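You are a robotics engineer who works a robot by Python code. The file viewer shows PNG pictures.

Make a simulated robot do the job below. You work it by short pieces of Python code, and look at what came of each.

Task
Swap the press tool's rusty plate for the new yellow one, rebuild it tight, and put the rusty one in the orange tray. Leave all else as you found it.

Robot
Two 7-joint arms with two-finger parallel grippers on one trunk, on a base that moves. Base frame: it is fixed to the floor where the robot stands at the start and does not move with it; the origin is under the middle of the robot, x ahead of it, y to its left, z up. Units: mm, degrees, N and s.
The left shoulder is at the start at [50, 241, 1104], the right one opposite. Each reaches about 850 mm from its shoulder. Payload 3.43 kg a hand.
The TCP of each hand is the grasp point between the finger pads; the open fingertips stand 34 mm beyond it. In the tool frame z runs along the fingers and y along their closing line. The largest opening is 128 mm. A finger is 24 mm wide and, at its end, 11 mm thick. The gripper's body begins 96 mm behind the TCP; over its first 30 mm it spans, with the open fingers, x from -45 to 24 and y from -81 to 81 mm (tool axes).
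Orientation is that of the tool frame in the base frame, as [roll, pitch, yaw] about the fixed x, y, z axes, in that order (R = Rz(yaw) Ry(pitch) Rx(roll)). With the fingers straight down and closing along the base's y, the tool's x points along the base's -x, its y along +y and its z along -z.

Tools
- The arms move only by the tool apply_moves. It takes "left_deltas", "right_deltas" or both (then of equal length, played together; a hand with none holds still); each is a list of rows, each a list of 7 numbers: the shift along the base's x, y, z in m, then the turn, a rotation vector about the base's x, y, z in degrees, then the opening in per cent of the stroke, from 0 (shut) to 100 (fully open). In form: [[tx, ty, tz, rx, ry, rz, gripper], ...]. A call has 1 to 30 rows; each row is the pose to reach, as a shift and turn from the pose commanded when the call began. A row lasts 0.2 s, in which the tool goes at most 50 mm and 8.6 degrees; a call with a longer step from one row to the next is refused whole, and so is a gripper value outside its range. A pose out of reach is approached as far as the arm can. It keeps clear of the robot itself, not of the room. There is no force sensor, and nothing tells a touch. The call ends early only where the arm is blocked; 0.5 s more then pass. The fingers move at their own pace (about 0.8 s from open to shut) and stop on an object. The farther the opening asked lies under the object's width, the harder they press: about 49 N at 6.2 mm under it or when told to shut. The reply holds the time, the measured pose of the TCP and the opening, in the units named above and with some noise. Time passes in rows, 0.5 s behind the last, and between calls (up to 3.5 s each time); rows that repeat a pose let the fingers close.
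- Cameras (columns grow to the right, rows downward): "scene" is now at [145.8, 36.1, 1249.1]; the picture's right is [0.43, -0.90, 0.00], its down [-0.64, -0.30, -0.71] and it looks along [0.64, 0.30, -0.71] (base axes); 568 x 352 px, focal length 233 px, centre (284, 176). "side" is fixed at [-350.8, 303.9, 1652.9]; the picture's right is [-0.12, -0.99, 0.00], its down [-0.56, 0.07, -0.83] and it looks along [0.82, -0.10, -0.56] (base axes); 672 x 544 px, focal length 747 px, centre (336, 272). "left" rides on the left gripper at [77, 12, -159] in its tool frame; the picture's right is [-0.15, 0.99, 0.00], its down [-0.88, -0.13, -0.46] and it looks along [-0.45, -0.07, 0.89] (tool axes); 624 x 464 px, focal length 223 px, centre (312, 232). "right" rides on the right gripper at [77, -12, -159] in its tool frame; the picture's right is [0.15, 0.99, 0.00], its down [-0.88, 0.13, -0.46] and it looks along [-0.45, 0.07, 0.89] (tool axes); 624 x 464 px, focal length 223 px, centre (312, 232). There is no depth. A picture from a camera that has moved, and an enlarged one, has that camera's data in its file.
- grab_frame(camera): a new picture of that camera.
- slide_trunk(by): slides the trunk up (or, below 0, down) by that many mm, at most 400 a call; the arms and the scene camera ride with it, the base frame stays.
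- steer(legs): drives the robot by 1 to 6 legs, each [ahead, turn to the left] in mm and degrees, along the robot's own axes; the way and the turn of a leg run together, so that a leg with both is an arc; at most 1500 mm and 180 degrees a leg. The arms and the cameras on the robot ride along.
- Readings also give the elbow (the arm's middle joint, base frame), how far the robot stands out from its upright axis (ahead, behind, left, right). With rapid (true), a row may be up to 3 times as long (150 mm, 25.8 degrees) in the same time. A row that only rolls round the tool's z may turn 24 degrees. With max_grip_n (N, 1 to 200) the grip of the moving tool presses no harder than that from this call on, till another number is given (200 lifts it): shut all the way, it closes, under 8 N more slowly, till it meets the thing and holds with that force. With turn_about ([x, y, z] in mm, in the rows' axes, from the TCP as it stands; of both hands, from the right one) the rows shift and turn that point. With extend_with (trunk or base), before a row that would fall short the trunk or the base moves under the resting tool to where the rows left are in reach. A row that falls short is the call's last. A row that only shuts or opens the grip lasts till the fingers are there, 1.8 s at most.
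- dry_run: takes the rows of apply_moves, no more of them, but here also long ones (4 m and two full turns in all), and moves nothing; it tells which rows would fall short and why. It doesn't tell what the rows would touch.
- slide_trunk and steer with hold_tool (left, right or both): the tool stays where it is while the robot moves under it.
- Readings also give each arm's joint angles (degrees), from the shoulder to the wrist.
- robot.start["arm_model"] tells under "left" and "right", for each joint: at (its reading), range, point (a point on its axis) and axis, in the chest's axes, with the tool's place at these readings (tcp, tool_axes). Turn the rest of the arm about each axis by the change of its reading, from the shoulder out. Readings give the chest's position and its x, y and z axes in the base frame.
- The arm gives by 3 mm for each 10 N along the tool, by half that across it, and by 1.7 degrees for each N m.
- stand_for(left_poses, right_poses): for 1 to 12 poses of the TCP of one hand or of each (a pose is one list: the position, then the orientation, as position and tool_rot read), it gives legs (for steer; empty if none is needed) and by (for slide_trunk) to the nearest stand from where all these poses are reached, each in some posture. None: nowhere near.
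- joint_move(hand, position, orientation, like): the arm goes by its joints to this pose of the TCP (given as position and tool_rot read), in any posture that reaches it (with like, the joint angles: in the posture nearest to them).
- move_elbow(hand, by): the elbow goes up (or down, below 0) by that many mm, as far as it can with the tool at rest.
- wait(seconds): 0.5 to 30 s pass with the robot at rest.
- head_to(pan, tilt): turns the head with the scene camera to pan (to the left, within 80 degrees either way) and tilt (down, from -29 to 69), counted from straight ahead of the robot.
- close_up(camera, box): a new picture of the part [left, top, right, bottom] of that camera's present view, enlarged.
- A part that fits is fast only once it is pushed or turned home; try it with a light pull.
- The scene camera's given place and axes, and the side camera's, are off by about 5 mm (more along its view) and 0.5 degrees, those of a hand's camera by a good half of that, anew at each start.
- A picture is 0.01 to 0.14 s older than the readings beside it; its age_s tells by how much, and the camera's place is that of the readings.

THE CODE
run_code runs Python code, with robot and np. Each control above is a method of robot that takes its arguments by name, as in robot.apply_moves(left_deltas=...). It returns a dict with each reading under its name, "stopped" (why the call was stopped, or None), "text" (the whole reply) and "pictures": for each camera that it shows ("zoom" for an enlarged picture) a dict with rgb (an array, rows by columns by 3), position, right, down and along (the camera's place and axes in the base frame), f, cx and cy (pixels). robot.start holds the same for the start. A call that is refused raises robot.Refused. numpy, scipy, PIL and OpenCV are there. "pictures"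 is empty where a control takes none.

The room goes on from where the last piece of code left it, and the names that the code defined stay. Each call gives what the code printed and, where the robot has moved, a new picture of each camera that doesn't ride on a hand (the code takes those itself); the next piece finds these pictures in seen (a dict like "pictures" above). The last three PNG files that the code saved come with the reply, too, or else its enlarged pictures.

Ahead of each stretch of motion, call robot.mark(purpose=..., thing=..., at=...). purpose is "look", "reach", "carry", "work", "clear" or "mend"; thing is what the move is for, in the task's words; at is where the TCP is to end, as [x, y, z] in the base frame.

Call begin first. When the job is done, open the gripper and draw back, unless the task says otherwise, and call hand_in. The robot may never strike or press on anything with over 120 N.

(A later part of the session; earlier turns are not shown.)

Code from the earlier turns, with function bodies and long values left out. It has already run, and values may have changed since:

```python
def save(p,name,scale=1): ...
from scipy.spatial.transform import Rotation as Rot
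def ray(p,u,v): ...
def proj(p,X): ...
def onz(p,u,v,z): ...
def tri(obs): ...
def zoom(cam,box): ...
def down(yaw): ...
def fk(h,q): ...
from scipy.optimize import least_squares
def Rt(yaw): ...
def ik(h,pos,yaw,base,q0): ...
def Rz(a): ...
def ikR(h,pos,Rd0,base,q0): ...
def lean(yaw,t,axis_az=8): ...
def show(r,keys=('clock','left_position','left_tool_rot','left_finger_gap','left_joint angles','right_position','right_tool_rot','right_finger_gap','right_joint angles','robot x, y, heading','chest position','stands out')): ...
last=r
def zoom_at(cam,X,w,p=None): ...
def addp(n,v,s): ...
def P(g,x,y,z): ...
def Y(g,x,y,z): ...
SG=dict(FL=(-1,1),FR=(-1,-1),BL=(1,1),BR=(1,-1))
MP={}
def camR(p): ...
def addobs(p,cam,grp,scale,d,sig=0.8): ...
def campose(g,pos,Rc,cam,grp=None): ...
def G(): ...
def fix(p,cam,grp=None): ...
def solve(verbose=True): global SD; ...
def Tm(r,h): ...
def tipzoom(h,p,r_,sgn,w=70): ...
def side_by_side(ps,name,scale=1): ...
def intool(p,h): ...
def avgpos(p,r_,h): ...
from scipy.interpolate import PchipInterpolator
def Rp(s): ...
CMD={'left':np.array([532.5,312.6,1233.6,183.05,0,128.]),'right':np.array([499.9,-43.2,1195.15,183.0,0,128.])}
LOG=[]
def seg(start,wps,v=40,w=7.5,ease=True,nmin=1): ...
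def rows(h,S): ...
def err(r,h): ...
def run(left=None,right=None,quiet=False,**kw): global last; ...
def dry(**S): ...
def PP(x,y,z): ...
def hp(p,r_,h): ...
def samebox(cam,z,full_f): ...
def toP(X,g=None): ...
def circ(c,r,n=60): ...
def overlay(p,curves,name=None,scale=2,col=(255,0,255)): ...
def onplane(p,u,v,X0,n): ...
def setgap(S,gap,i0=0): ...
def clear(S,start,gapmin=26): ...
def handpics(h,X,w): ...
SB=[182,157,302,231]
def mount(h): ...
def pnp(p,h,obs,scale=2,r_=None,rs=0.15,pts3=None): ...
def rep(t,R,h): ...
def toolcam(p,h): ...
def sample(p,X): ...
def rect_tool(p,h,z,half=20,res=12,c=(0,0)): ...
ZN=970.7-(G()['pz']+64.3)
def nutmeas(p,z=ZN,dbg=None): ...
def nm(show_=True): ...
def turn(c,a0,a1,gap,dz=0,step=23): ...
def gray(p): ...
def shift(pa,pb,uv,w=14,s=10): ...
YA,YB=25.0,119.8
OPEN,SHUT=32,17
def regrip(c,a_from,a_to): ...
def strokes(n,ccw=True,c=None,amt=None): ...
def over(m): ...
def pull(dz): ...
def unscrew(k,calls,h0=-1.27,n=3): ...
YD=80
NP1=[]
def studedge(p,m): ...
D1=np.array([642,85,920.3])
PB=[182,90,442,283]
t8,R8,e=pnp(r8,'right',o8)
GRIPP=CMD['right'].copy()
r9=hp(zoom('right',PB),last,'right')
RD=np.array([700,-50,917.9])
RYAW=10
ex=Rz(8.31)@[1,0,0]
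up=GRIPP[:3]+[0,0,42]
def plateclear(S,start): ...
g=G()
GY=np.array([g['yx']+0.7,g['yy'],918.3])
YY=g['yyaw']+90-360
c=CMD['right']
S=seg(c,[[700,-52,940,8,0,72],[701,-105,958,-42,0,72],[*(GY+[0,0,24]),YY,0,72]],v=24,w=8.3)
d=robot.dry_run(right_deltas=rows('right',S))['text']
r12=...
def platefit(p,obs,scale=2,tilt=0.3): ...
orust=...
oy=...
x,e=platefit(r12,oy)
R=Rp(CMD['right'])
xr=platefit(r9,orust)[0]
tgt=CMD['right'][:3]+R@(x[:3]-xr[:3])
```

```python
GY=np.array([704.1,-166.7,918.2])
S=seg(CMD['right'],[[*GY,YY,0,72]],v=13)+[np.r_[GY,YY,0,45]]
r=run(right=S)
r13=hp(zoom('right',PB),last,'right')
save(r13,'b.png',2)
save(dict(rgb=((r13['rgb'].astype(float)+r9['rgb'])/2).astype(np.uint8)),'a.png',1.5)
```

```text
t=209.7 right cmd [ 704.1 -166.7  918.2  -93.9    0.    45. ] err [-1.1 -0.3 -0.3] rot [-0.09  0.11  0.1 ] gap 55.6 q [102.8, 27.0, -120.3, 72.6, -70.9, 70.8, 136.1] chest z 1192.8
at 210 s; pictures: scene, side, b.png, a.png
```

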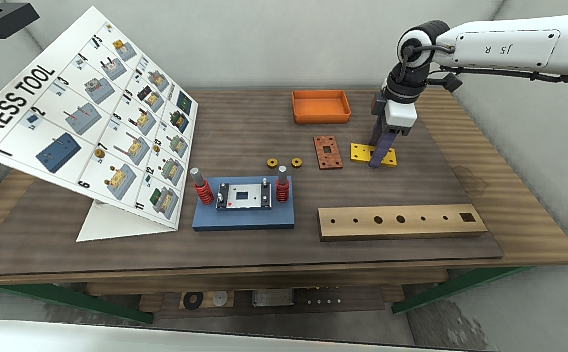

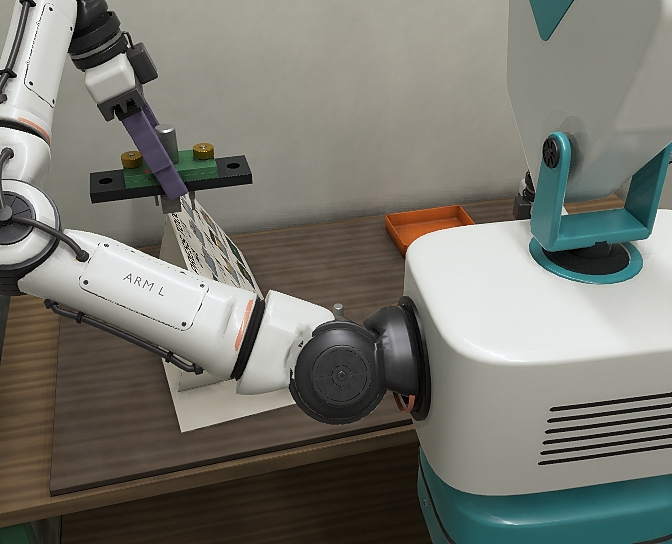

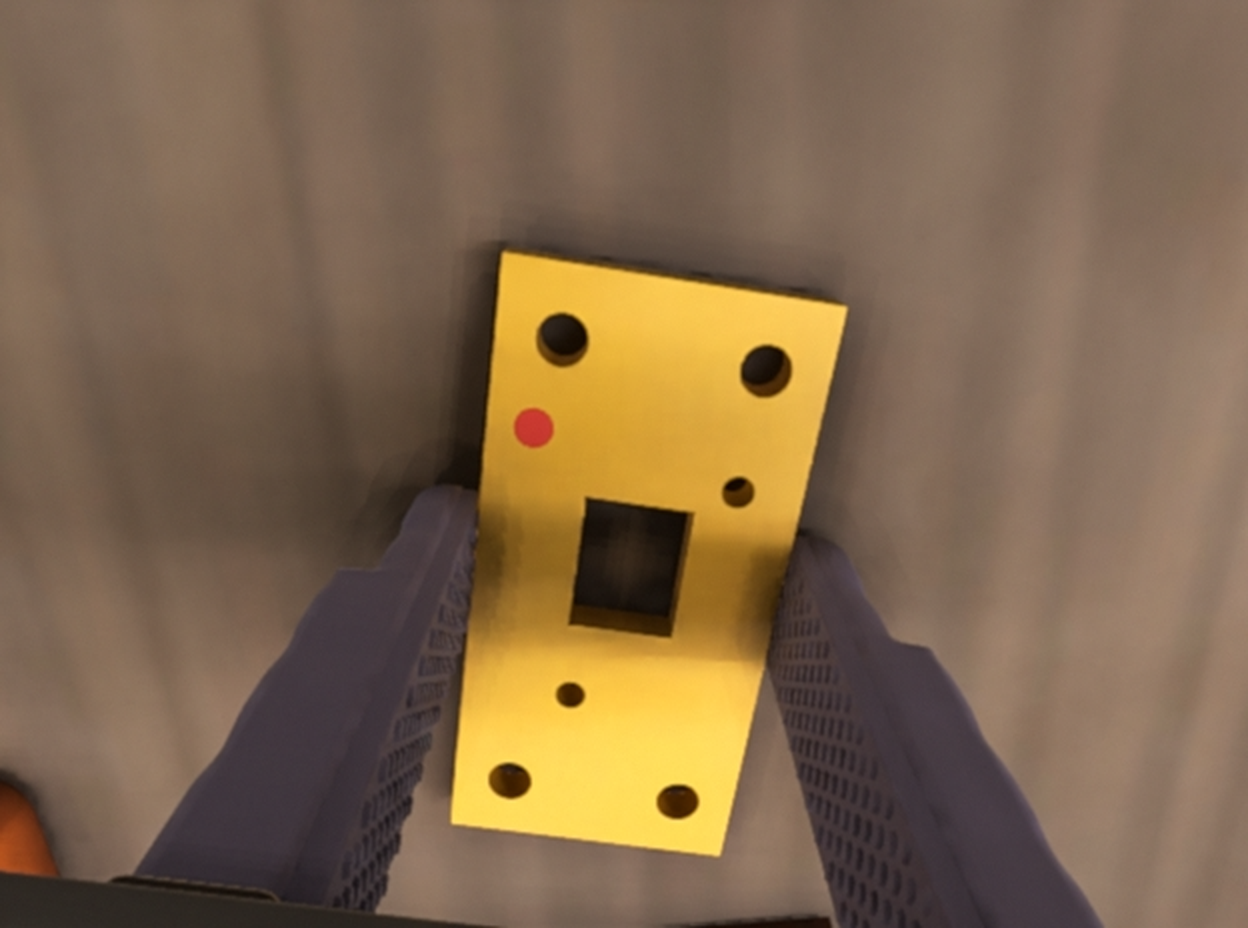

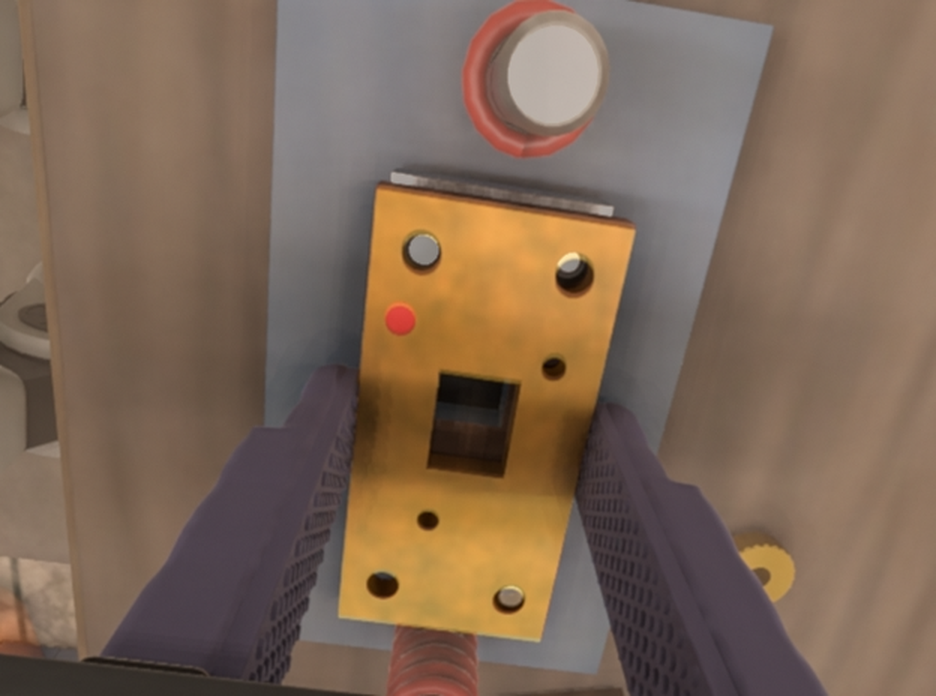

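```python
oy2={'FL':(503,251),'BL':(847,306),'BR':(720,856),'FR':(452,823),'FLh':(563,339),'BLh':(766,370),'FRh':(510,780),'BRh':(678,801)}
xy,e=platefit(r13,oy2);print(xy,e)
Rg=Rp(GRIPP);SEAT=GRIPP[:3]-Rg@(xy[:3]-xr[:3]);print(SEAT,GRIPP)
robot.mark(purpose='carry',thing='new yellow plate',at=[float(x) for x in SEAT])
c=CMD['right'];up=SEAT+[0,0,42]
S=[np.r_[c[:3]+[0,0,dz],YY,0,45] for dz in (5,16)]
S+=seg(S[-1],[[701,-155,960,YY+14,0,45],[685,-40,990,-5,0,45],[645,85,1003,70,0,45],[*(up+ex*62+[0,0,3]),98.3,0,45],[*(up+ex*8),98.3,0,45],[*(SEAT+[0,0,29]),98.3,0,45]],v=30,w=8.3)
print(len(S),clear(S,c,56),plateclear(S,c));print(np.array(S).round().tolist())
d=robot.dry_run(right_deltas=rows('right',S[:30]))['text'];print(d)
```

```text
[-0.61 -0.1  24.8  -0.07 -0.04  0.15] 0.22293207633085368
[525.99 125.74 959.49] [526.09 124.91 959.7   98.3    0.    45.  ]
37 56.6 9.7
[[704.0, -167.0, 923.0, -94.0, 0.0, 45.0], [704.0, -167.0, 934.0, -94.0, 0.0, 45.0], [704.0, -165.0, 940.0, -91.0, 0.0, 45.0], [702.0, -161.0, 951.0, -86.0, 0.0, 45.0], [701.0, -155.0, 960.0, -80.0, 0.0, 45.0], [700.0, -148.0, 965.0, -73.0, 0.0, 45.0], [698.0, -140.0, 969.0, -67.0, 0.0, 45.0], [697.0, -131.0, 972.0, -61.0, 0.0, 45.0], [696.0, -122.0, 975.0, -54.0, 0.0, 45.0], [695.0, -112.0, 978.0, -48.0, 0.0, 45.0], [694.0, -102.0, 980.0, -42.0, 0.0, 45.0], [692.0, -91.0, 982.0, -36.0, 0.0, 45.0], [691.0, -81.0, 984.0, -29.0, 0.0, 45.0], [690.0, -70.0, 986.0, -23.0, 0.0, 45.0], [688.0, -59.0, 987.0, -17.0, 0.0, 45.0], [687.0, -49.0, 989.0, -10.0, 0.0, 45.0], [685.0, -38.0, 990.0, -4.0, 0.0, 45.0], [683.0, -28.0, 992.0, 2.0, 0.0, 45.0], [681.0, -18.0, 993.0, 9.0, 0.0, 45.0], [678.0, -8.0, 995.0, 15.0, 0.0, 45.0], [676.0, 3.0, 996.0, 21.0, 0.0, 45.0], [673.0, 13.0, 997.0, 28.0, 0.0, 45.0], [670.0, 24.0, 998.0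, 34.0, 0.0, 45.0], [667.0, 34.0, 999.0, 40.0, 0.0, 45.0], [663.0, 45.0, 1000.0, 46.0, 0.0, 45.0], [659.0, 56.0, 1001.0, 53.0, 0.0, 45.0], [654.0, 66.0, 1002.0, 59.0, 0.0, 45.0], [649.0, 77.0, 1003.0, 65.0, 0.0, 45.0], [643.0, 88.0, 1003.0, 72.0, 0.0, 45.0], [634.0, 102.0, 1004.0, 80.0, 0.0, 45.0], [622.0, 116.0, 1004.0, 88.0, 0.0, 45.0], [607.0, 128.0, 1004.0, 95.0, 0.0, 45.0], [591.0, 134.0, 1004.0, 98.0, 0.0, 45.0], [570.0, 133.0, 1004.0, 98.0, 0.0, 45.0], [545.0, 129.0, 1003.0, 98.0, 0.0, 45.0], [530.0, 126.0, 998.0, 98.0, 0.0, 45.0], [526.0, 126.0, 988.0, 98.0, 0.0, 45.0]]
every row is in reach
at 210 s; pictures: scene, side
```

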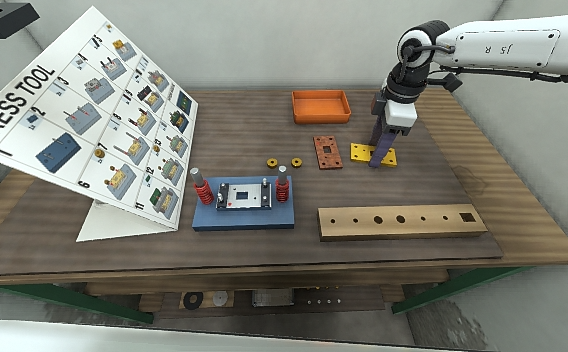

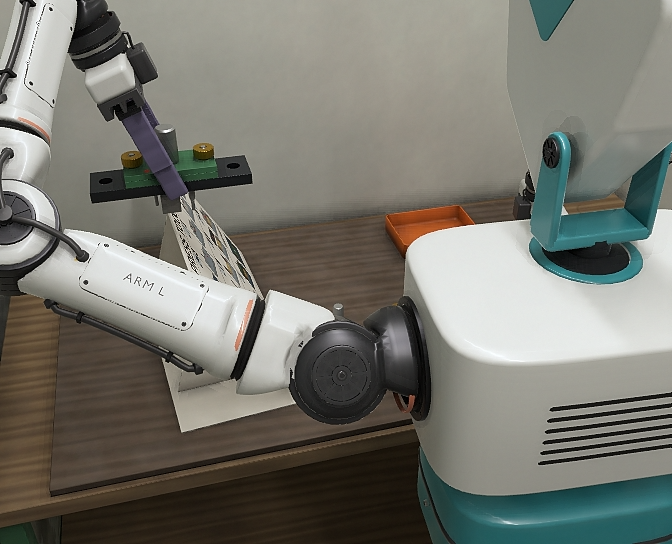

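```python
kn=np.array([0,1,3,6,13,20,24,27,29,30])
Pk=np.array([c[:3],c[:3]+[0,0,5],c[:3]+[-1,2,28],[699,-140,968],[686,-35,990],[648,85,1003],up+ex*66+[0,-3,3],up+ex*14+[0,0,1],SEAT+[0,0,34],SEAT+[0,0,29]])
f=PchipInterpolator(kn,Pk)
sp=np.r_[0,0.5,np.ones(22),0.45,np.zeros(5)];yw=YY+(98.4-YY)*np.cumsum(sp)/sp.sum()
S=[np.r_[f(i+1),yw[i],0,45] for i in range(30)]
print(np.diff(yw).max(),clear(S,c,56),plateclear(S,c))
d=robot.dry_run(right_deltas=rows('right',S))['text'];print(d)
if d.startswith('every') and plateclear(S,c)>5:
    r=run(right=S)
    r14=hp(zoom('right',PB),last,'right')
    s26=zoom('scene',[182,135,322,222])
    save(r14,'b.png',2);save(s26,'c.png',2)
```

```text
8.379203895132008 56.6 9.8
every row is in reach
t=216.1 right cmd [525.99 125.74 988.49  98.4    0.    45.  ] err [ 0.11 -0.14  0.41] rot [-0.11  0.08 -0.2 ] gap 55.6 q [102.9, -5.2, -98.6, 80.7, -75.8, 82.7, -11.3] chest z 1192.8
at 216 s; pictures: scene, side, b.png, c.png
```

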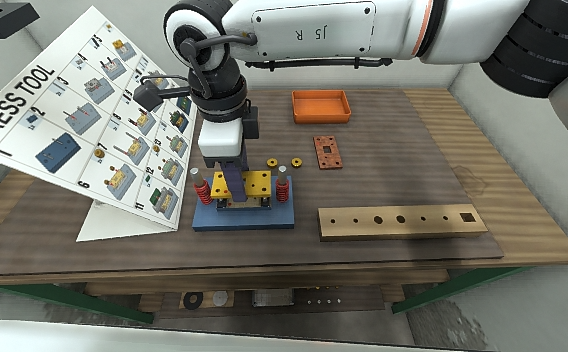

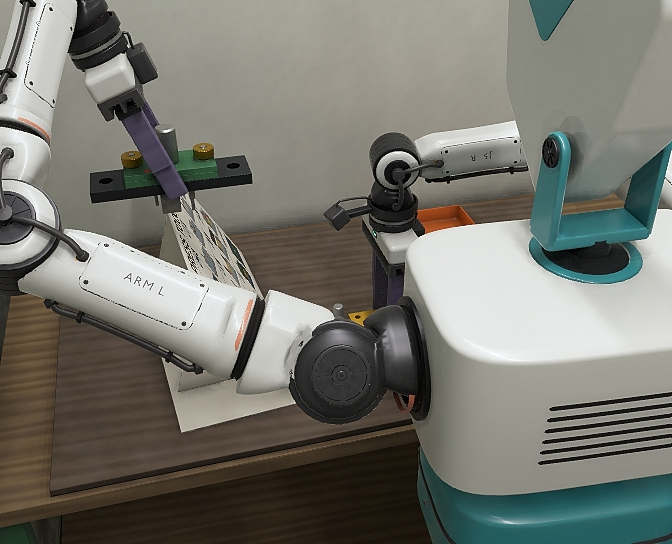

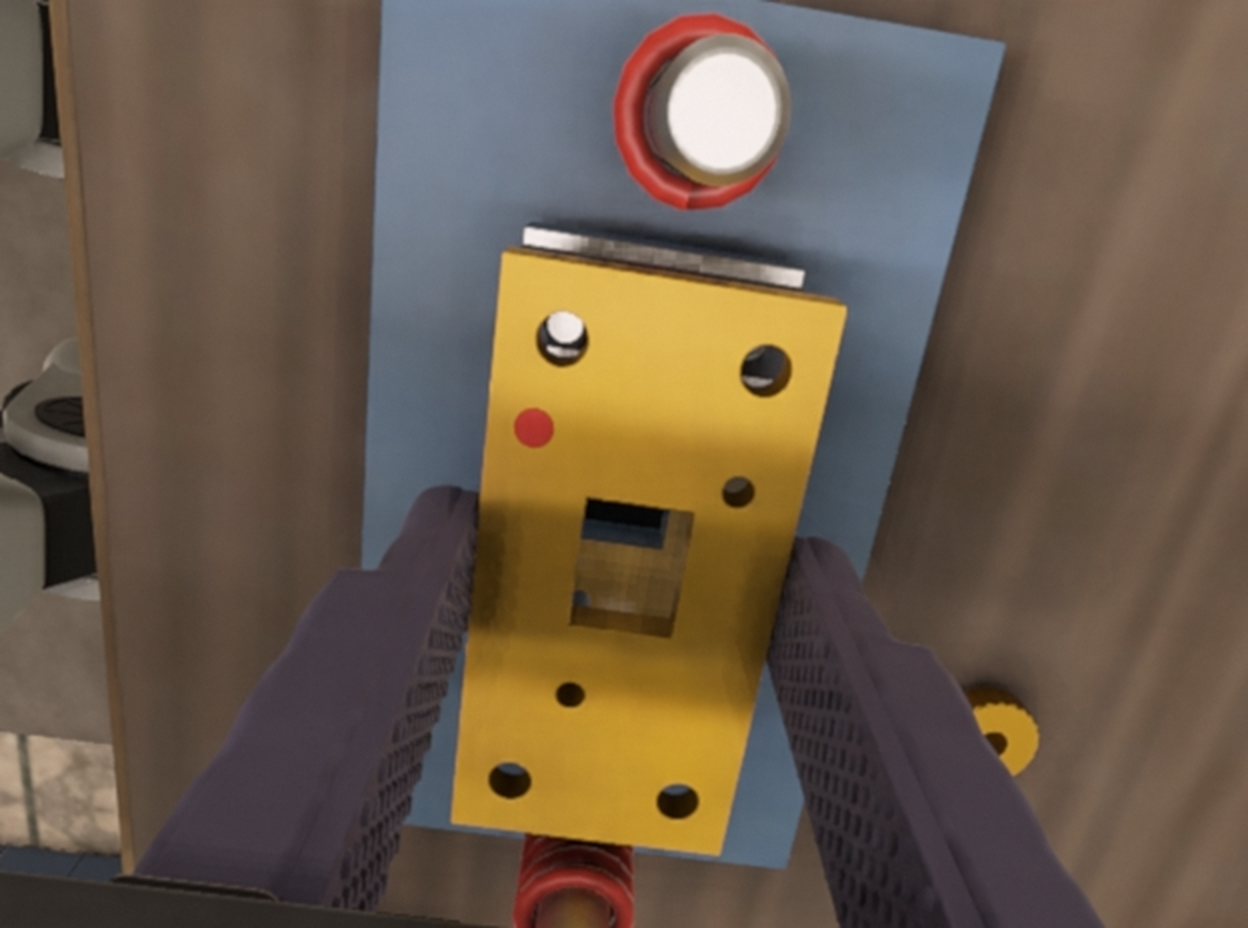

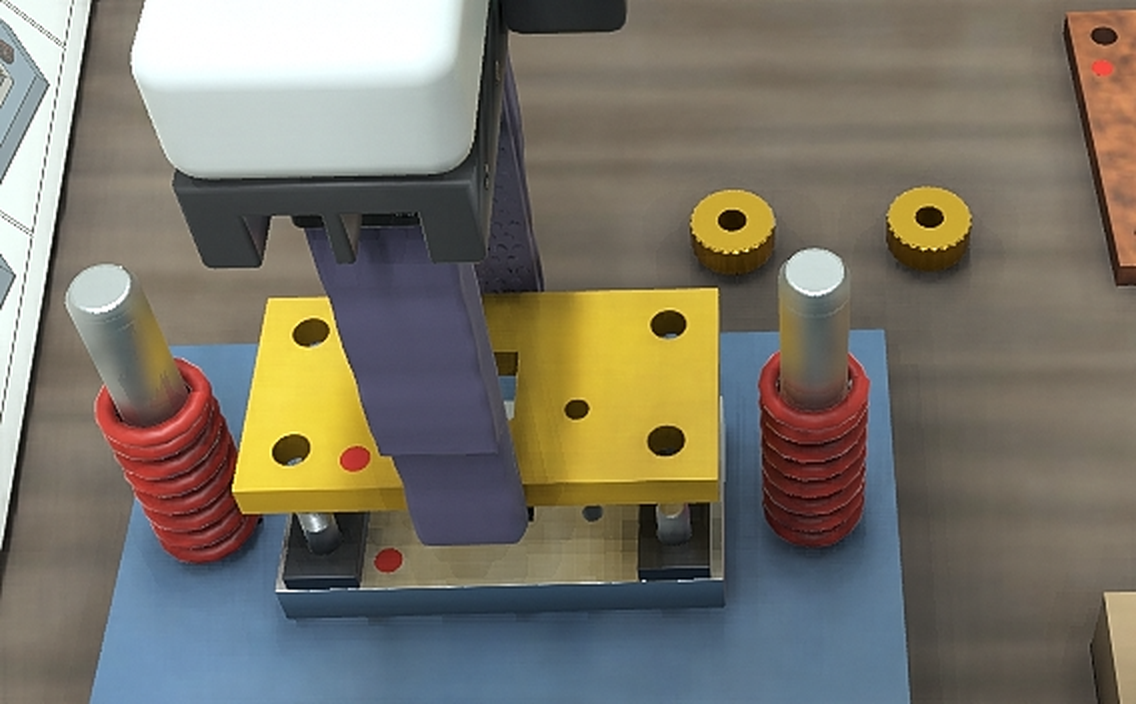

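```python
o14={'Lpillar top':(724,110),'base BL top':(1005,43),'base BR top':(786,869),'low stud':(565,327),'die FL top':(524,228),'die BL top':(804,271)}
t,R,e=pnp(r14,'right',o14);rep(t,R,'right');print(e)
def holes(t,R,x):
    Rr=Rot.from_rotvec(np.radians(x[3:])).as_matrix()
    return {k:toP(t+R@(x[:3]+Rr@np.array([b_*43,a_*17,9.55])))-[a_*17,b_*43,0] for k,(a_,b_) in SG.items()}
print('now',holes(t,R,xy))
print('rusty seated',holes(t8,R8,xr))
o9={'Lpillar top':(738,97),'base BL top':(1031,35),'base BR top':(795,898),'low stud':(565,332),'low stud2':(681,795),'dowel2':(759,350),'die FL top':(521,229),'die BL top':(818,275)}
t9,R9,e=pnp(r9,'right',o9,r_=[l[1] for l in LOG if abs(l[1]['clock']-198.4)<.05][0]);print('rusty lifted',e,holes(t9,R9,xr))
# cross-check with the head camera
def scenefix(p,obs,scale=2):
    q=fix(p,'scene');t0=q['position'];R0=camR(q);g=G()
    Xs=np.array([MP[k](g) for k in obs]);uv=np.array(list(obs.values()))/scale
    def mk(x):
        R=Rot.from_rotvec(np.radians(x[3:])).as_matrix()@R0;z=dict(q);z.update(position=t0+x[:3],right=R[:,0],down=R[:,1],along=R[:,2]);return z
    s=least_squares(lambda x:np.r_[(proj(mk(x),Xs)-uv).ravel()/0.5,x[:3]/1.5,x[3:]/0.1],np.zeros(6));print('scene fit',s.x,np.abs(s.fun).max());return mk(s.x)
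q=scenefix(s26,{'Lpillar top':(99,289),'Rpillar top':(815,272),'base BR top':(884,329),'die FL bot':(287,618),'die FR bot':(724,606)})
zt=t[2]-xy[2]
for k,uv in dict(FL=(291,450),BL=(311,332),FR=(667,440),BR=(669,324)).items():
    print(k,toP(onz(q,uv[0]/2,uv[1]/2,zt))-[SG[k][0]*17,SG[k][1]*43,0])
```

```text
seen TCP [525.31 125.56 988.68] minus cmd [-0.68 -0.19  0.19] rot [-0.09 -0.09 -0.16]
0.5153549126680568
now {'FL': array([ 0.25, -0.03, 71.41]), 'FR': array([-0.09, -0.03, 71.63]), 'BL': array([ 0.25, -0.16, 71.49]), 'BR': array([-0.09, -0.16, 71.72])}
rusty seated {'FL': array([ 0.06,  0.07, 41.69]), 'FR': array([-0.02,  0.07, 41.76]), 'BL': array([ 0.06,  0.03, 41.68]), 'BR': array([-0.02,  0.03, 41.75])}
rusty lifted 0.558547517111713 {'FL': array([-0.34, -0.09, 58.24]), 'FR': array([-0.27, -0.09, 58.18]), 'BL': array([-0.34, -0.06, 58.17]), 'BR': array([-0.27, -0.06, 58.11])}
scene fit [ 0.14 -0.32  0.22 -0.03  0.04  0.  ] 1.1846559493790778
FL [-0.11 -0.39 81.11]
BL [ 0.05 -0.54 81.11]
FR [ 0.07 -0.54 81.11]
BR [-0.02 -0.51 81.11]
at 216 s; pictures: none, as the robot has not moved
```

```python
SEAT=np.array([525.95,125.95,958.7])
c=CMD['right']
z0=last['right_position'][2]
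S=[np.r_[SEAT[:2],c[2]-dz,98.35,0,45] for dz in (2,4,6,8,10,12)]
r=run(right=S);moved=z0-r['right_position'][2];print('moved',moved)
if moved>10.3:
    z0=r['right_position'][2];c=CMD['right']
    S=[np.r_[SEAT[:2],z,98.35,0,45] for z in np.r_[np.linspace(c[2]-2.5,SEAT[2],7),SEAT[2]-0.8]]
    r=run(right=S);print('moved',z0-r['right_position'][2],'asked',c[2]-CMD['right'][2])
r15=hp(zoom('right',PB),last,'right')
s27=zoom('scene',[182,135,322,222])
save(r15,'b.png',2);save(s27,'c.png',2)
```

```text
t=217.6 right cmd [525.95 125.95 976.49  98.35   0.    45.  ] err [-1.35  0.25 -0.89] rot [-0.21  0.07 -0.15] gap 55.6 q [101.7, -5.4, -99.6, 80.8, -76.8, 81.6, -11.0] chest z 1192.8
moved 13.299999999999955
t=219.4 right cmd [525.95 125.95 957.9   98.35   0.    45.  ] err [-0.95 -0.75  0.7 ] rot [-0.01  0.1  -0.15] gap 55.6 q [100.1, -5.5, -100.8, 81.0, -78.1, 80.0, -10.8] chest z 1192.9
moved 17.0 asked 18.590055304719385
at 219 s; pictures: scene, side, b.png, c.png
```

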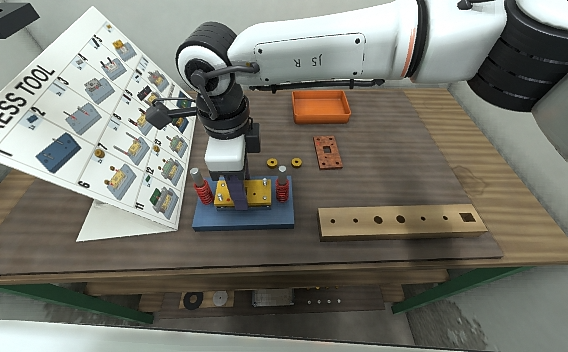

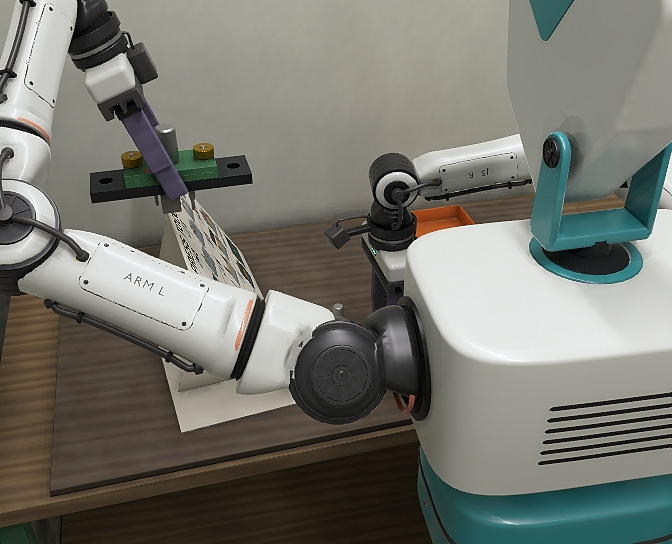

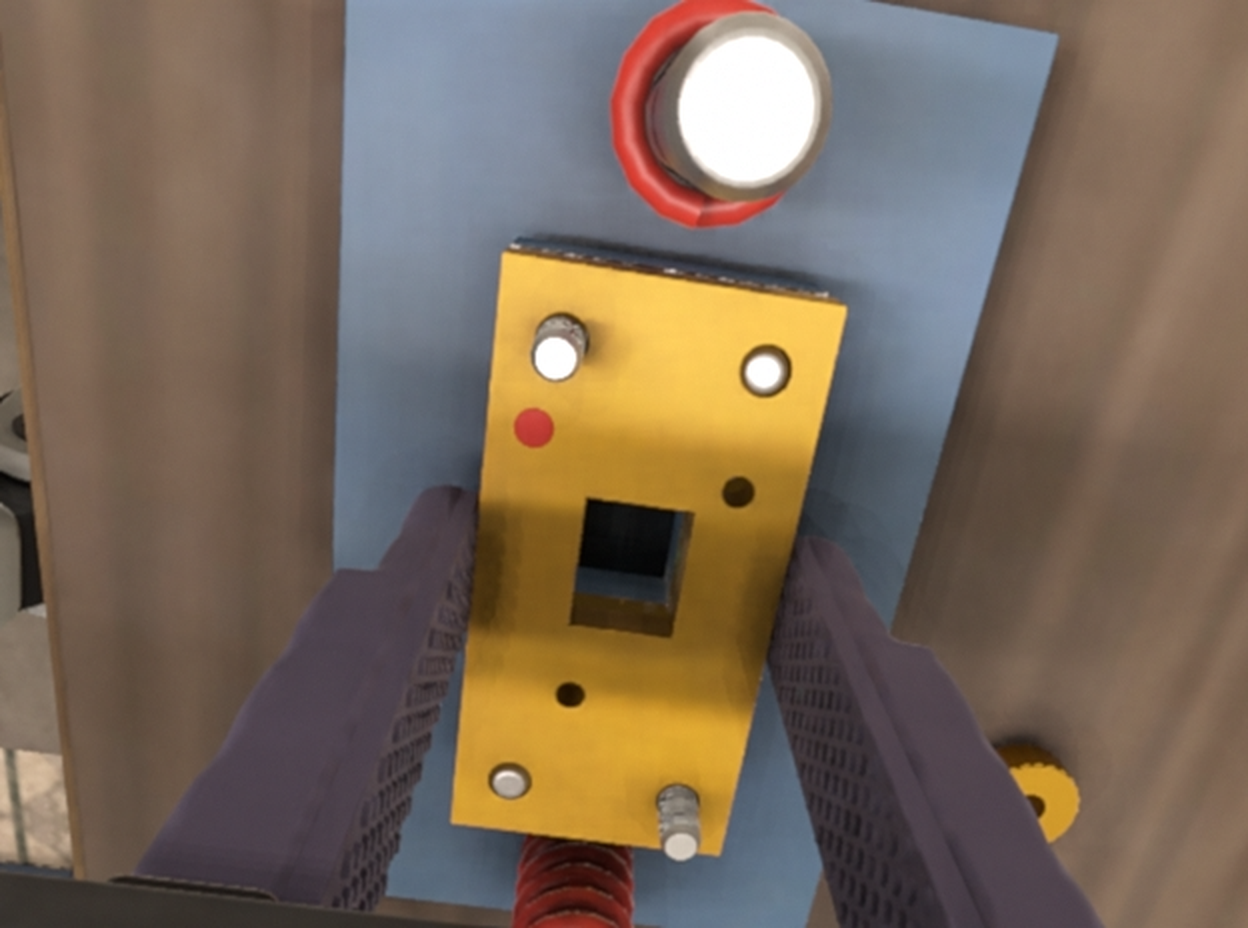

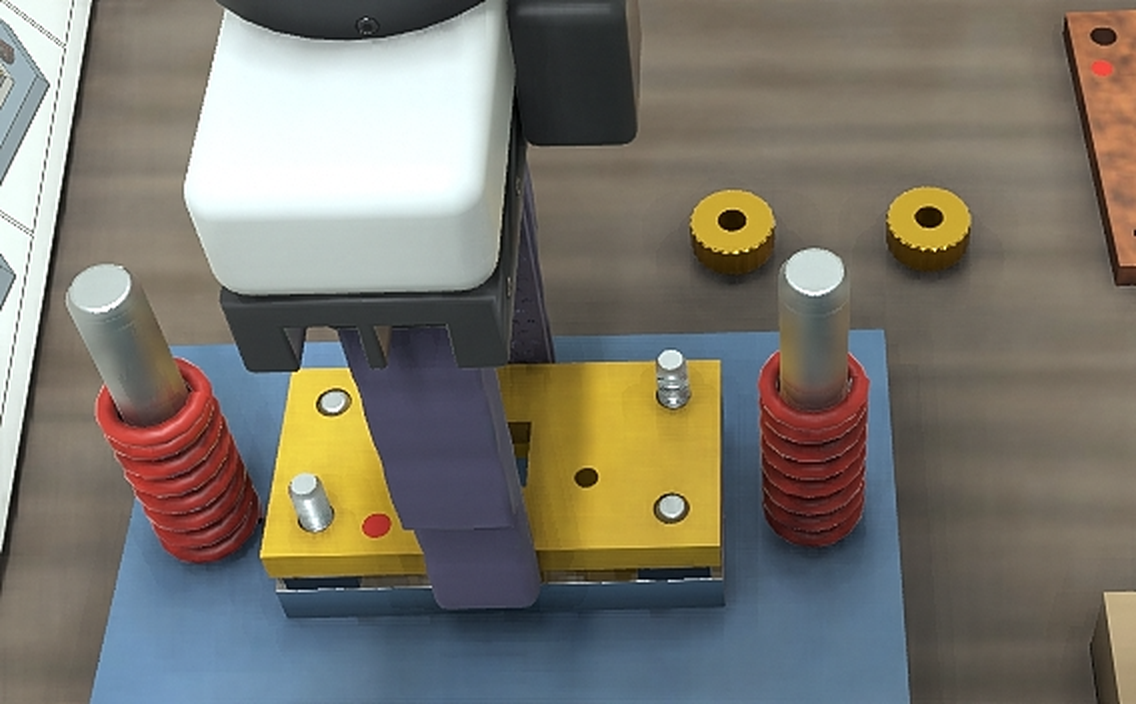

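```python
robot.mark(purpose='clear',thing='new yellow plate',at=[540,122,1000])
c=CMD['right']
r=run(right=[np.r_[c[:5],68]],quiet=True)
G1=D1+[0,0,-0.6]
robot.mark(purpose='reach',thing='near left nut',at=[float(x) for x in G1])
c=CMD['right']
S=[c+[0,0,10,0,0,0]]
S+=seg(S[-1],[[528,126,992,98,0,68],[560,120,1006,95,0,68],[615,98,990,86,0,68],[640,86,945,80.5,0,68],[*G1,YD,0,68]],v=30)
setgap(S,38,3)
print(len(S),clear(S,c,22));print(np.array(S).round().tolist())
r=run(right=S)
n16,m=nm()
s28=zoom('scene',[182,135,322,222]);save(s28,'c.png',2);save(dict(rgb=rect_tool(n16,'right',ZN,24)),'a.png')
```

```text
10 43.3
[[526.0, 126.0, 968.0, 98.0, 0.0, 68.0], [526.0, 126.0, 980.0, 98.0, 0.0, 68.0], [532.0, 125.0, 997.0, 98.0, 0.0, 68.0], [560.0, 120.0, 1006.0, 95.0, 0.0, 38.0], [586.0, 111.0, 1002.0, 91.0, 0.0, 38.0], [609.0, 101.0, 993.0, 87.0, 0.0, 38.0], [626.0, 93.0, 978.0, 84.0, 0.0, 38.0], [638.0, 87.0, 953.0, 81.0, 0.0, 38.0], [642.0, 85.0, 931.0, 80.0, 0.0, 38.0], [642.0, 85.0, 920.0, 80.0, 0.0, 38.0]]
t=222.7 right cmd [642.   85.  919.7  80.    0.   38. ] err [-0.5  1.  -1.3] rot [-0.15  0.33  0.3 ] gap 37.7 q [93.4, -4.9, -104.1, 58.3, -79.4, 79.9, -15.5] chest z 1192.5
{'hole': [-1.03, 0.58], 'hd': 8.18, 'stud': [-2.14, 0.77], 'sd': 6.58} nut top over stud tip -2.64
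at 223 s; pictures: scene, side, c.png, a.png
```

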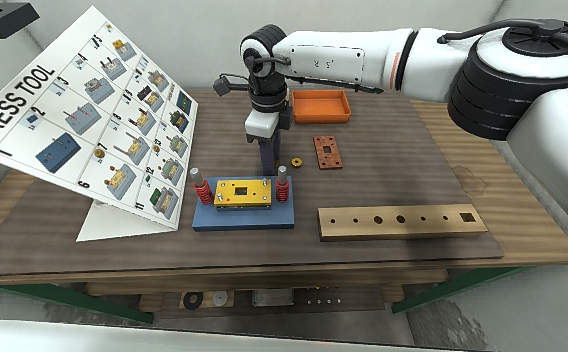

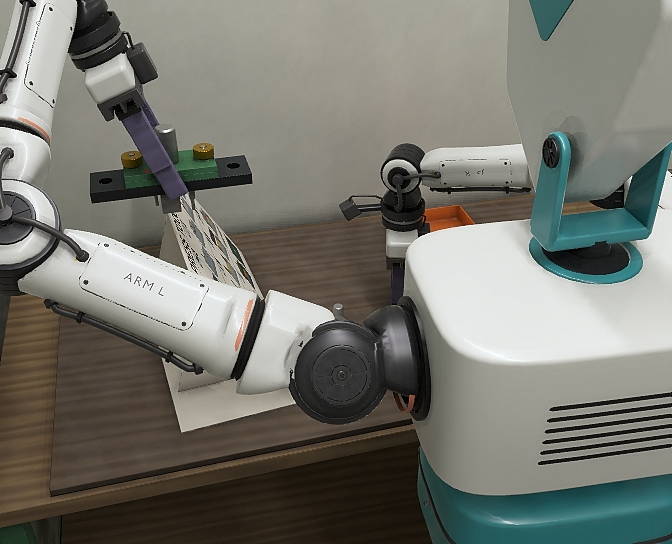

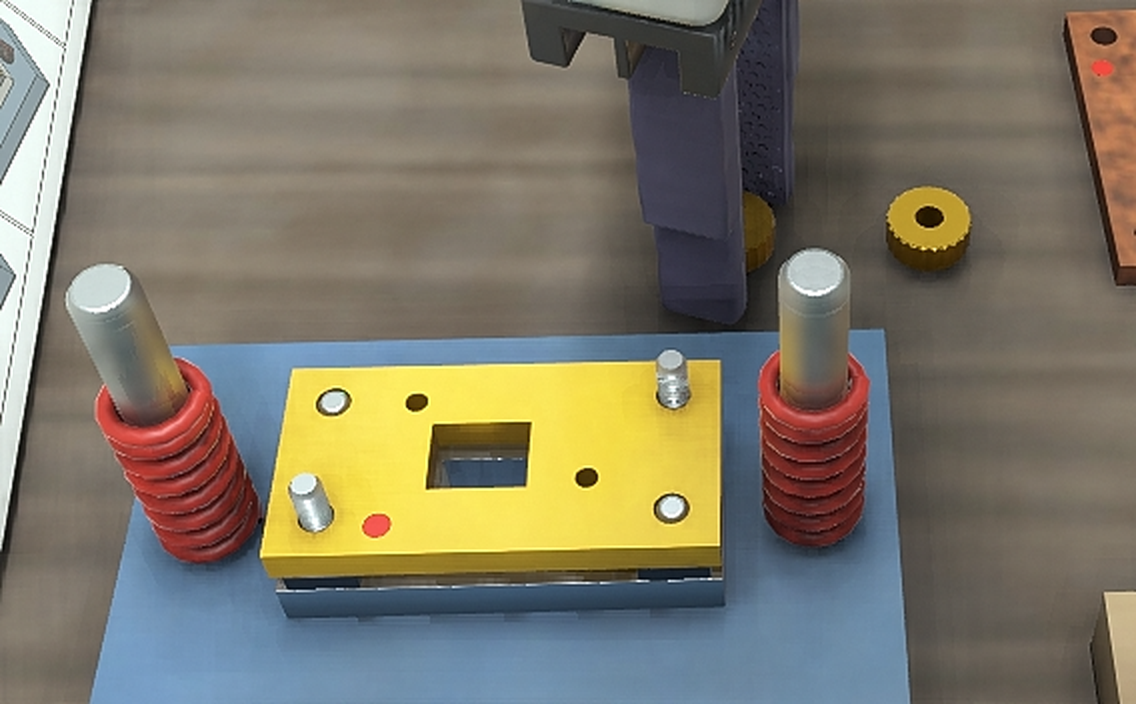

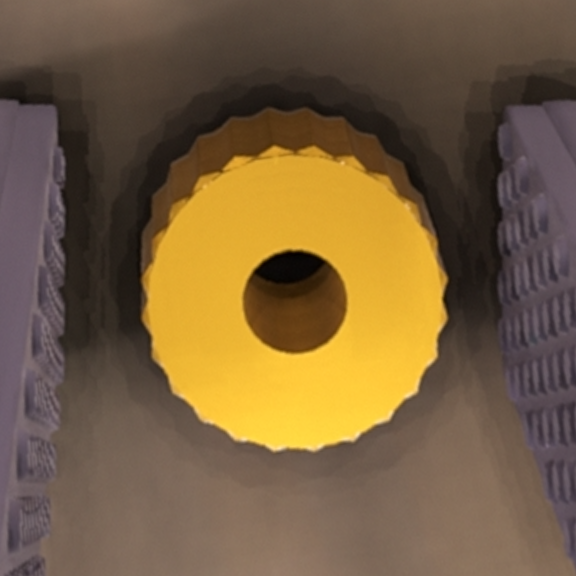

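```python
c=CMD['right'];R=Rp(c);c1=c[:3]+R@[-0.7,0.5,0]
r=run(right=[np.r_[c1,YD,0,38],np.r_[c1,YD,0,SHUT]],quiet=True)
n17,m17=nm()
C1=np.array([503.0,164.6,971.3]);H1=np.r_[C1[:2],990.0]
robot.mark(purpose='carry',thing='near left nut',at=[503.0,164.6,976.0])
c=CMD['right']
S=[c+[0,0,8,0,0,0]]
S+=seg(S[-1],[[636,89,958,83,0,SHUT],[590,117,1000,97,0,SHUT],[522,155,1008,116,0,SHUT],[*(H1+[0,0,4]),YB,0,SHUT]],v=32)+[np.r_[H1,YB,0,SHUT]]
print(len(S),clear(S,c,22));print(np.array(S).round().tolist())
r=run(right=S)
n18,m18=nm()
pr9,r16=handpics('right',PP(0,10,55),260)
s29=zoom('scene',[182,150,277,209]);save(r16,'b.png',2);save(s29,'c.png',2);save(n18,'a.png',1.5)
```

```text
{'hole': [-0.52, -0.03], 'hd': 8.25, 'stud': [-1.6, 0.14], 'sd': 6.67} nut top over stud tip -2.57
10 3.8
[[642.0, 84.0, 928.0, 80.0, 0.0, 17.0], [641.0, 86.0, 941.0, 81.0, 0.0, 17.0], [633.0, 91.0, 965.0, 84.0, 0.0, 17.0], [612.0, 104.0, 988.0, 91.0, 0.0, 17.0], [587.0, 119.0, 1001.0, 98.0, 0.0, 17.0], [561.0, 134.0, 1005.0, 106.0, 0.0, 17.0], [534.0, 149.0, 1008.0, 113.0, 0.0, 17.0], [512.0, 160.0, 1003.0, 118.0, 0.0, 17.0], [503.0, 165.0, 994.0, 120.0, 0.0, 17.0], [503.0, 165.0, 990.0, 120.0, 0.0, 17.0]]
t=226.7 right cmd [503.  164.6 990.  119.8   0.   17. ] err [-1.6 -0.6 -1.4] rot [0.04 0.14 0.  ] gap 22.0 q [102.5, -12.1, -96.9, 76.1, -75.7, 83.7, -30.2] chest z 1191.6
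{'hole': [-1.24, 0.09], 'hd': 7.28, 'stud': [-2.03, 0.23], 'sd': 2.84} nut top over stud tip -1.89
at 227 s; pictures: scene, side, b.png, c.png, a.png
```

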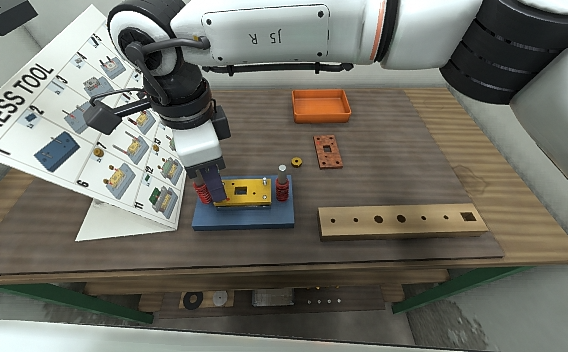

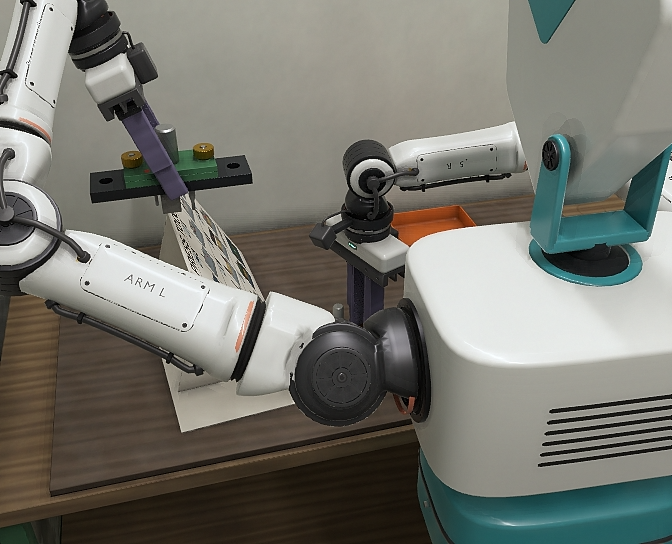

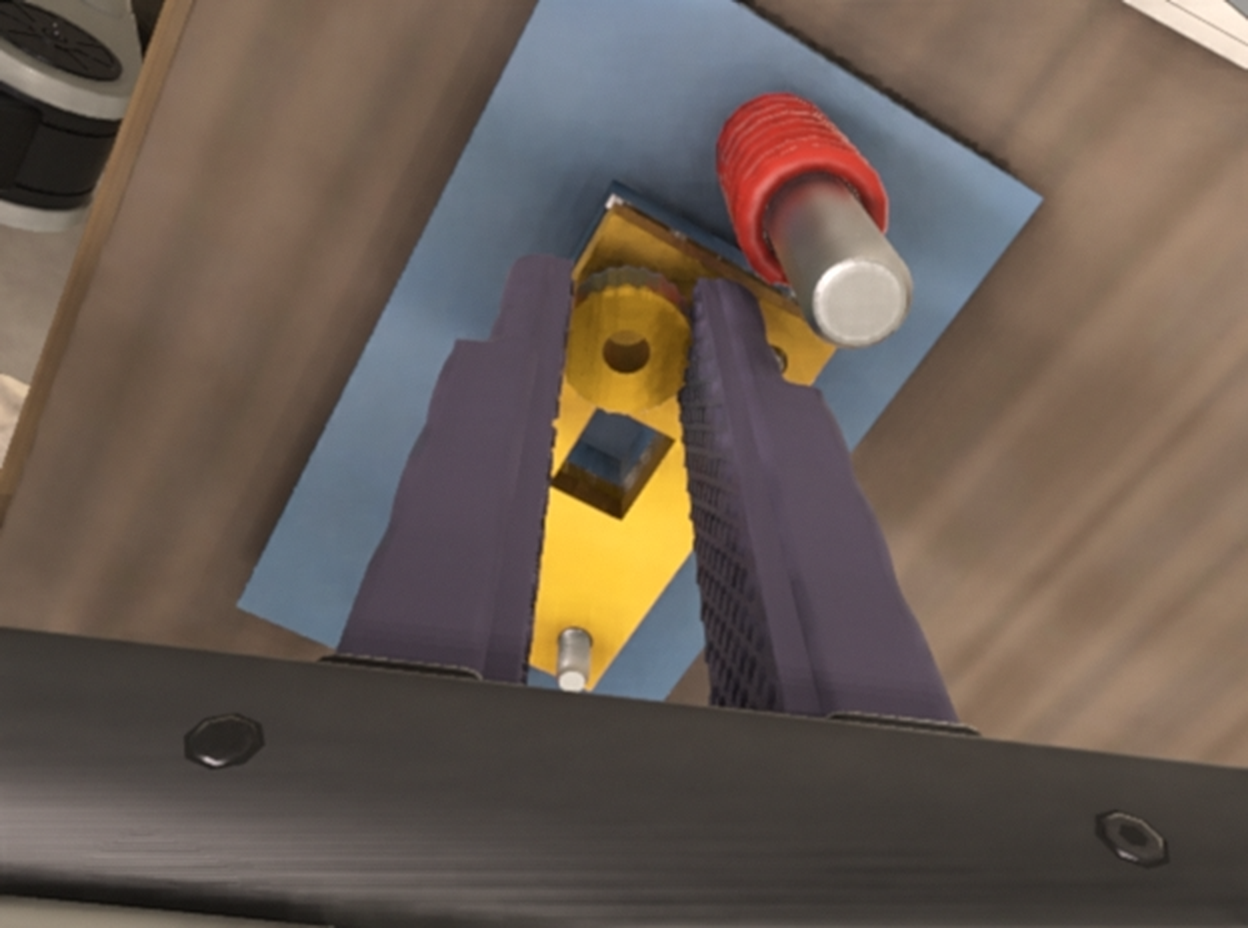

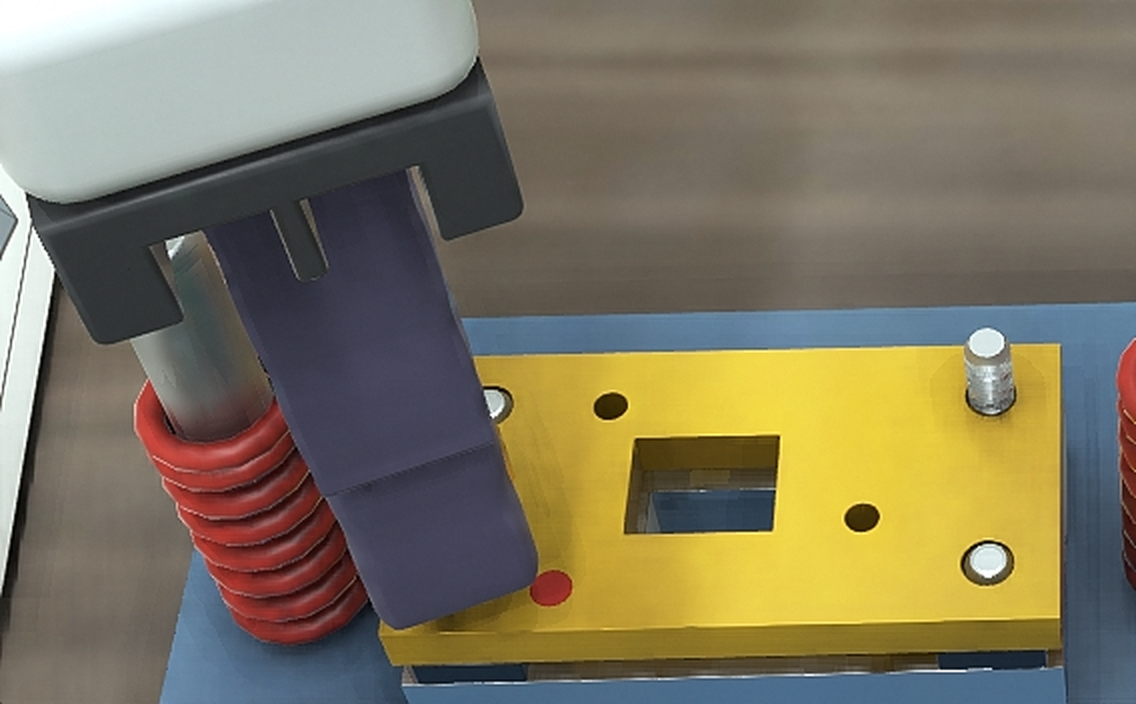

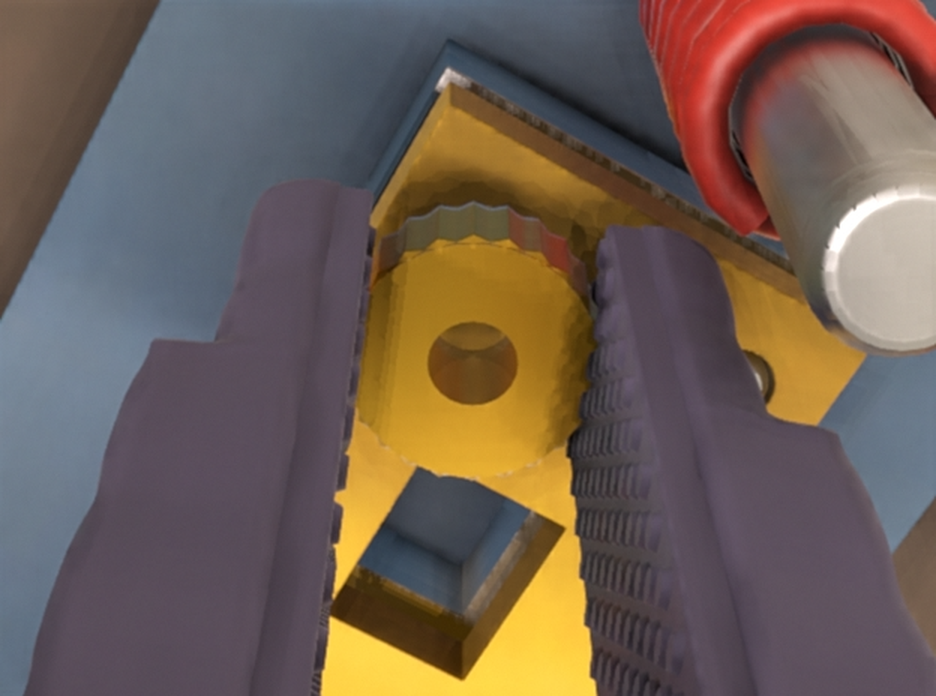

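```python
o16={'Lpillar top':(858,302),'base BL top':(1044,201),'base FR top':(237,606),'low stud2':(571,681),'die FL bot':(614,181)}
t,R,e=pnp(r16,'right',o16);rep(t,R,'right');print(e)
nutT=np.array([-0.52+0.3,-0.05,36.7])
print('nut bottom in press frame, off stud',toP(t+R@nutT)-[-17,43,66.4])
off=PP(-17,43,0)-(t+R@nutT);print(off[:2])
side_by_side([rect_tool(n17,'right',ZN),rect_tool(n18,'right',ZN)],'a.png',1.3)
```

```text
seen TCP [501.99 164.72 990.84] minus cmd [-1.01  0.12  0.84] rot [0.06 0.2  0.13]
0.2139957165462645
nut bottom in press frame, off stud [-0.38 -0.46  4.97]
[0.31 0.51]
at 227 s; pictures: a.png
```

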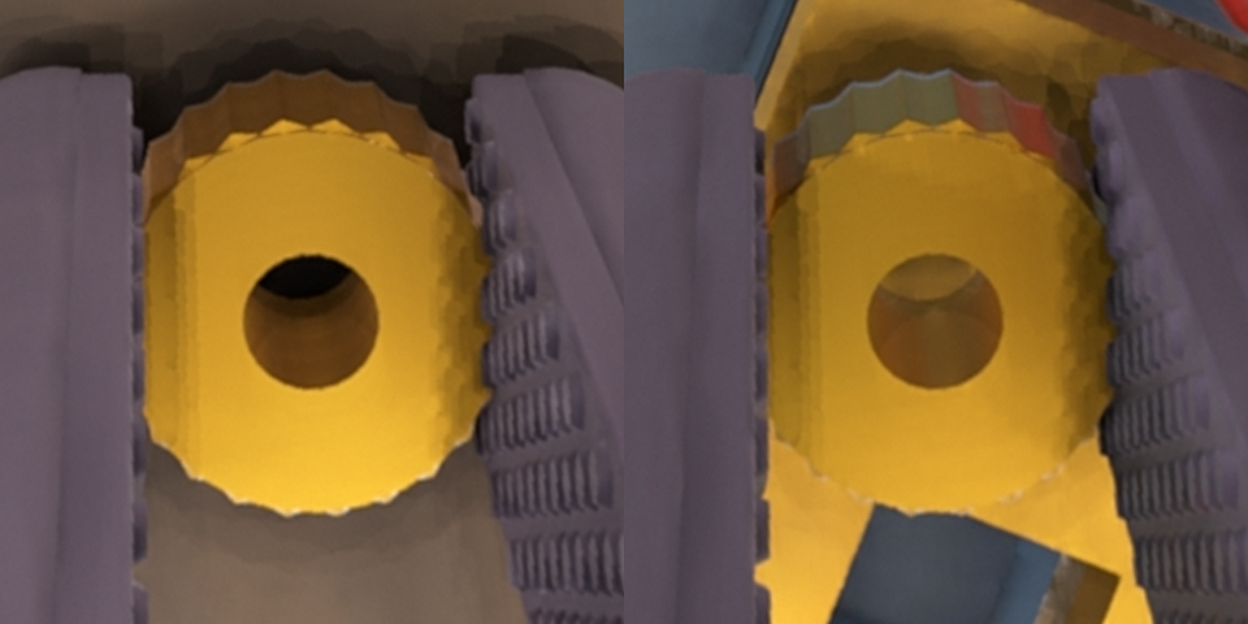

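```python
c=CMD['right'];xy1=c[:2]+off[:2]
z0=last['right_position'][2]
S=[np.r_[xy1,c[2]-dz,YB,0,SHUT] for dz in (2,4,6,8,10.5,13,15,16.2)]
r=run(right=S);print('moved',z0-r['right_position'][2])
na,ma=nm()
side_by_side([rect_tool(NP1[-2][1],'right',ZN,9,20),rect_tool(na,'right',ZN,9,20)],'a.png',1.5)
```

```text
t=228.4 right cmd [503.31 165.11 973.8  119.8    0.    17.  ] err [-0.51  0.39  2.3 ] rot [ 0.12  0.19 -0.1 ] gap 21.5 q [101.2, -12.4, -98.1, 75.9, -76.6, 82.5, -30.1] chest z 1191.8
moved 12.5
{'hole': [-0.4, -0.04], 'hd': 8.6, 'stud': [0.95, -0.25], 'sd': 4.87} nut top over stud tip 3.22
at 228 s; pictures: scene, side, a.png
```

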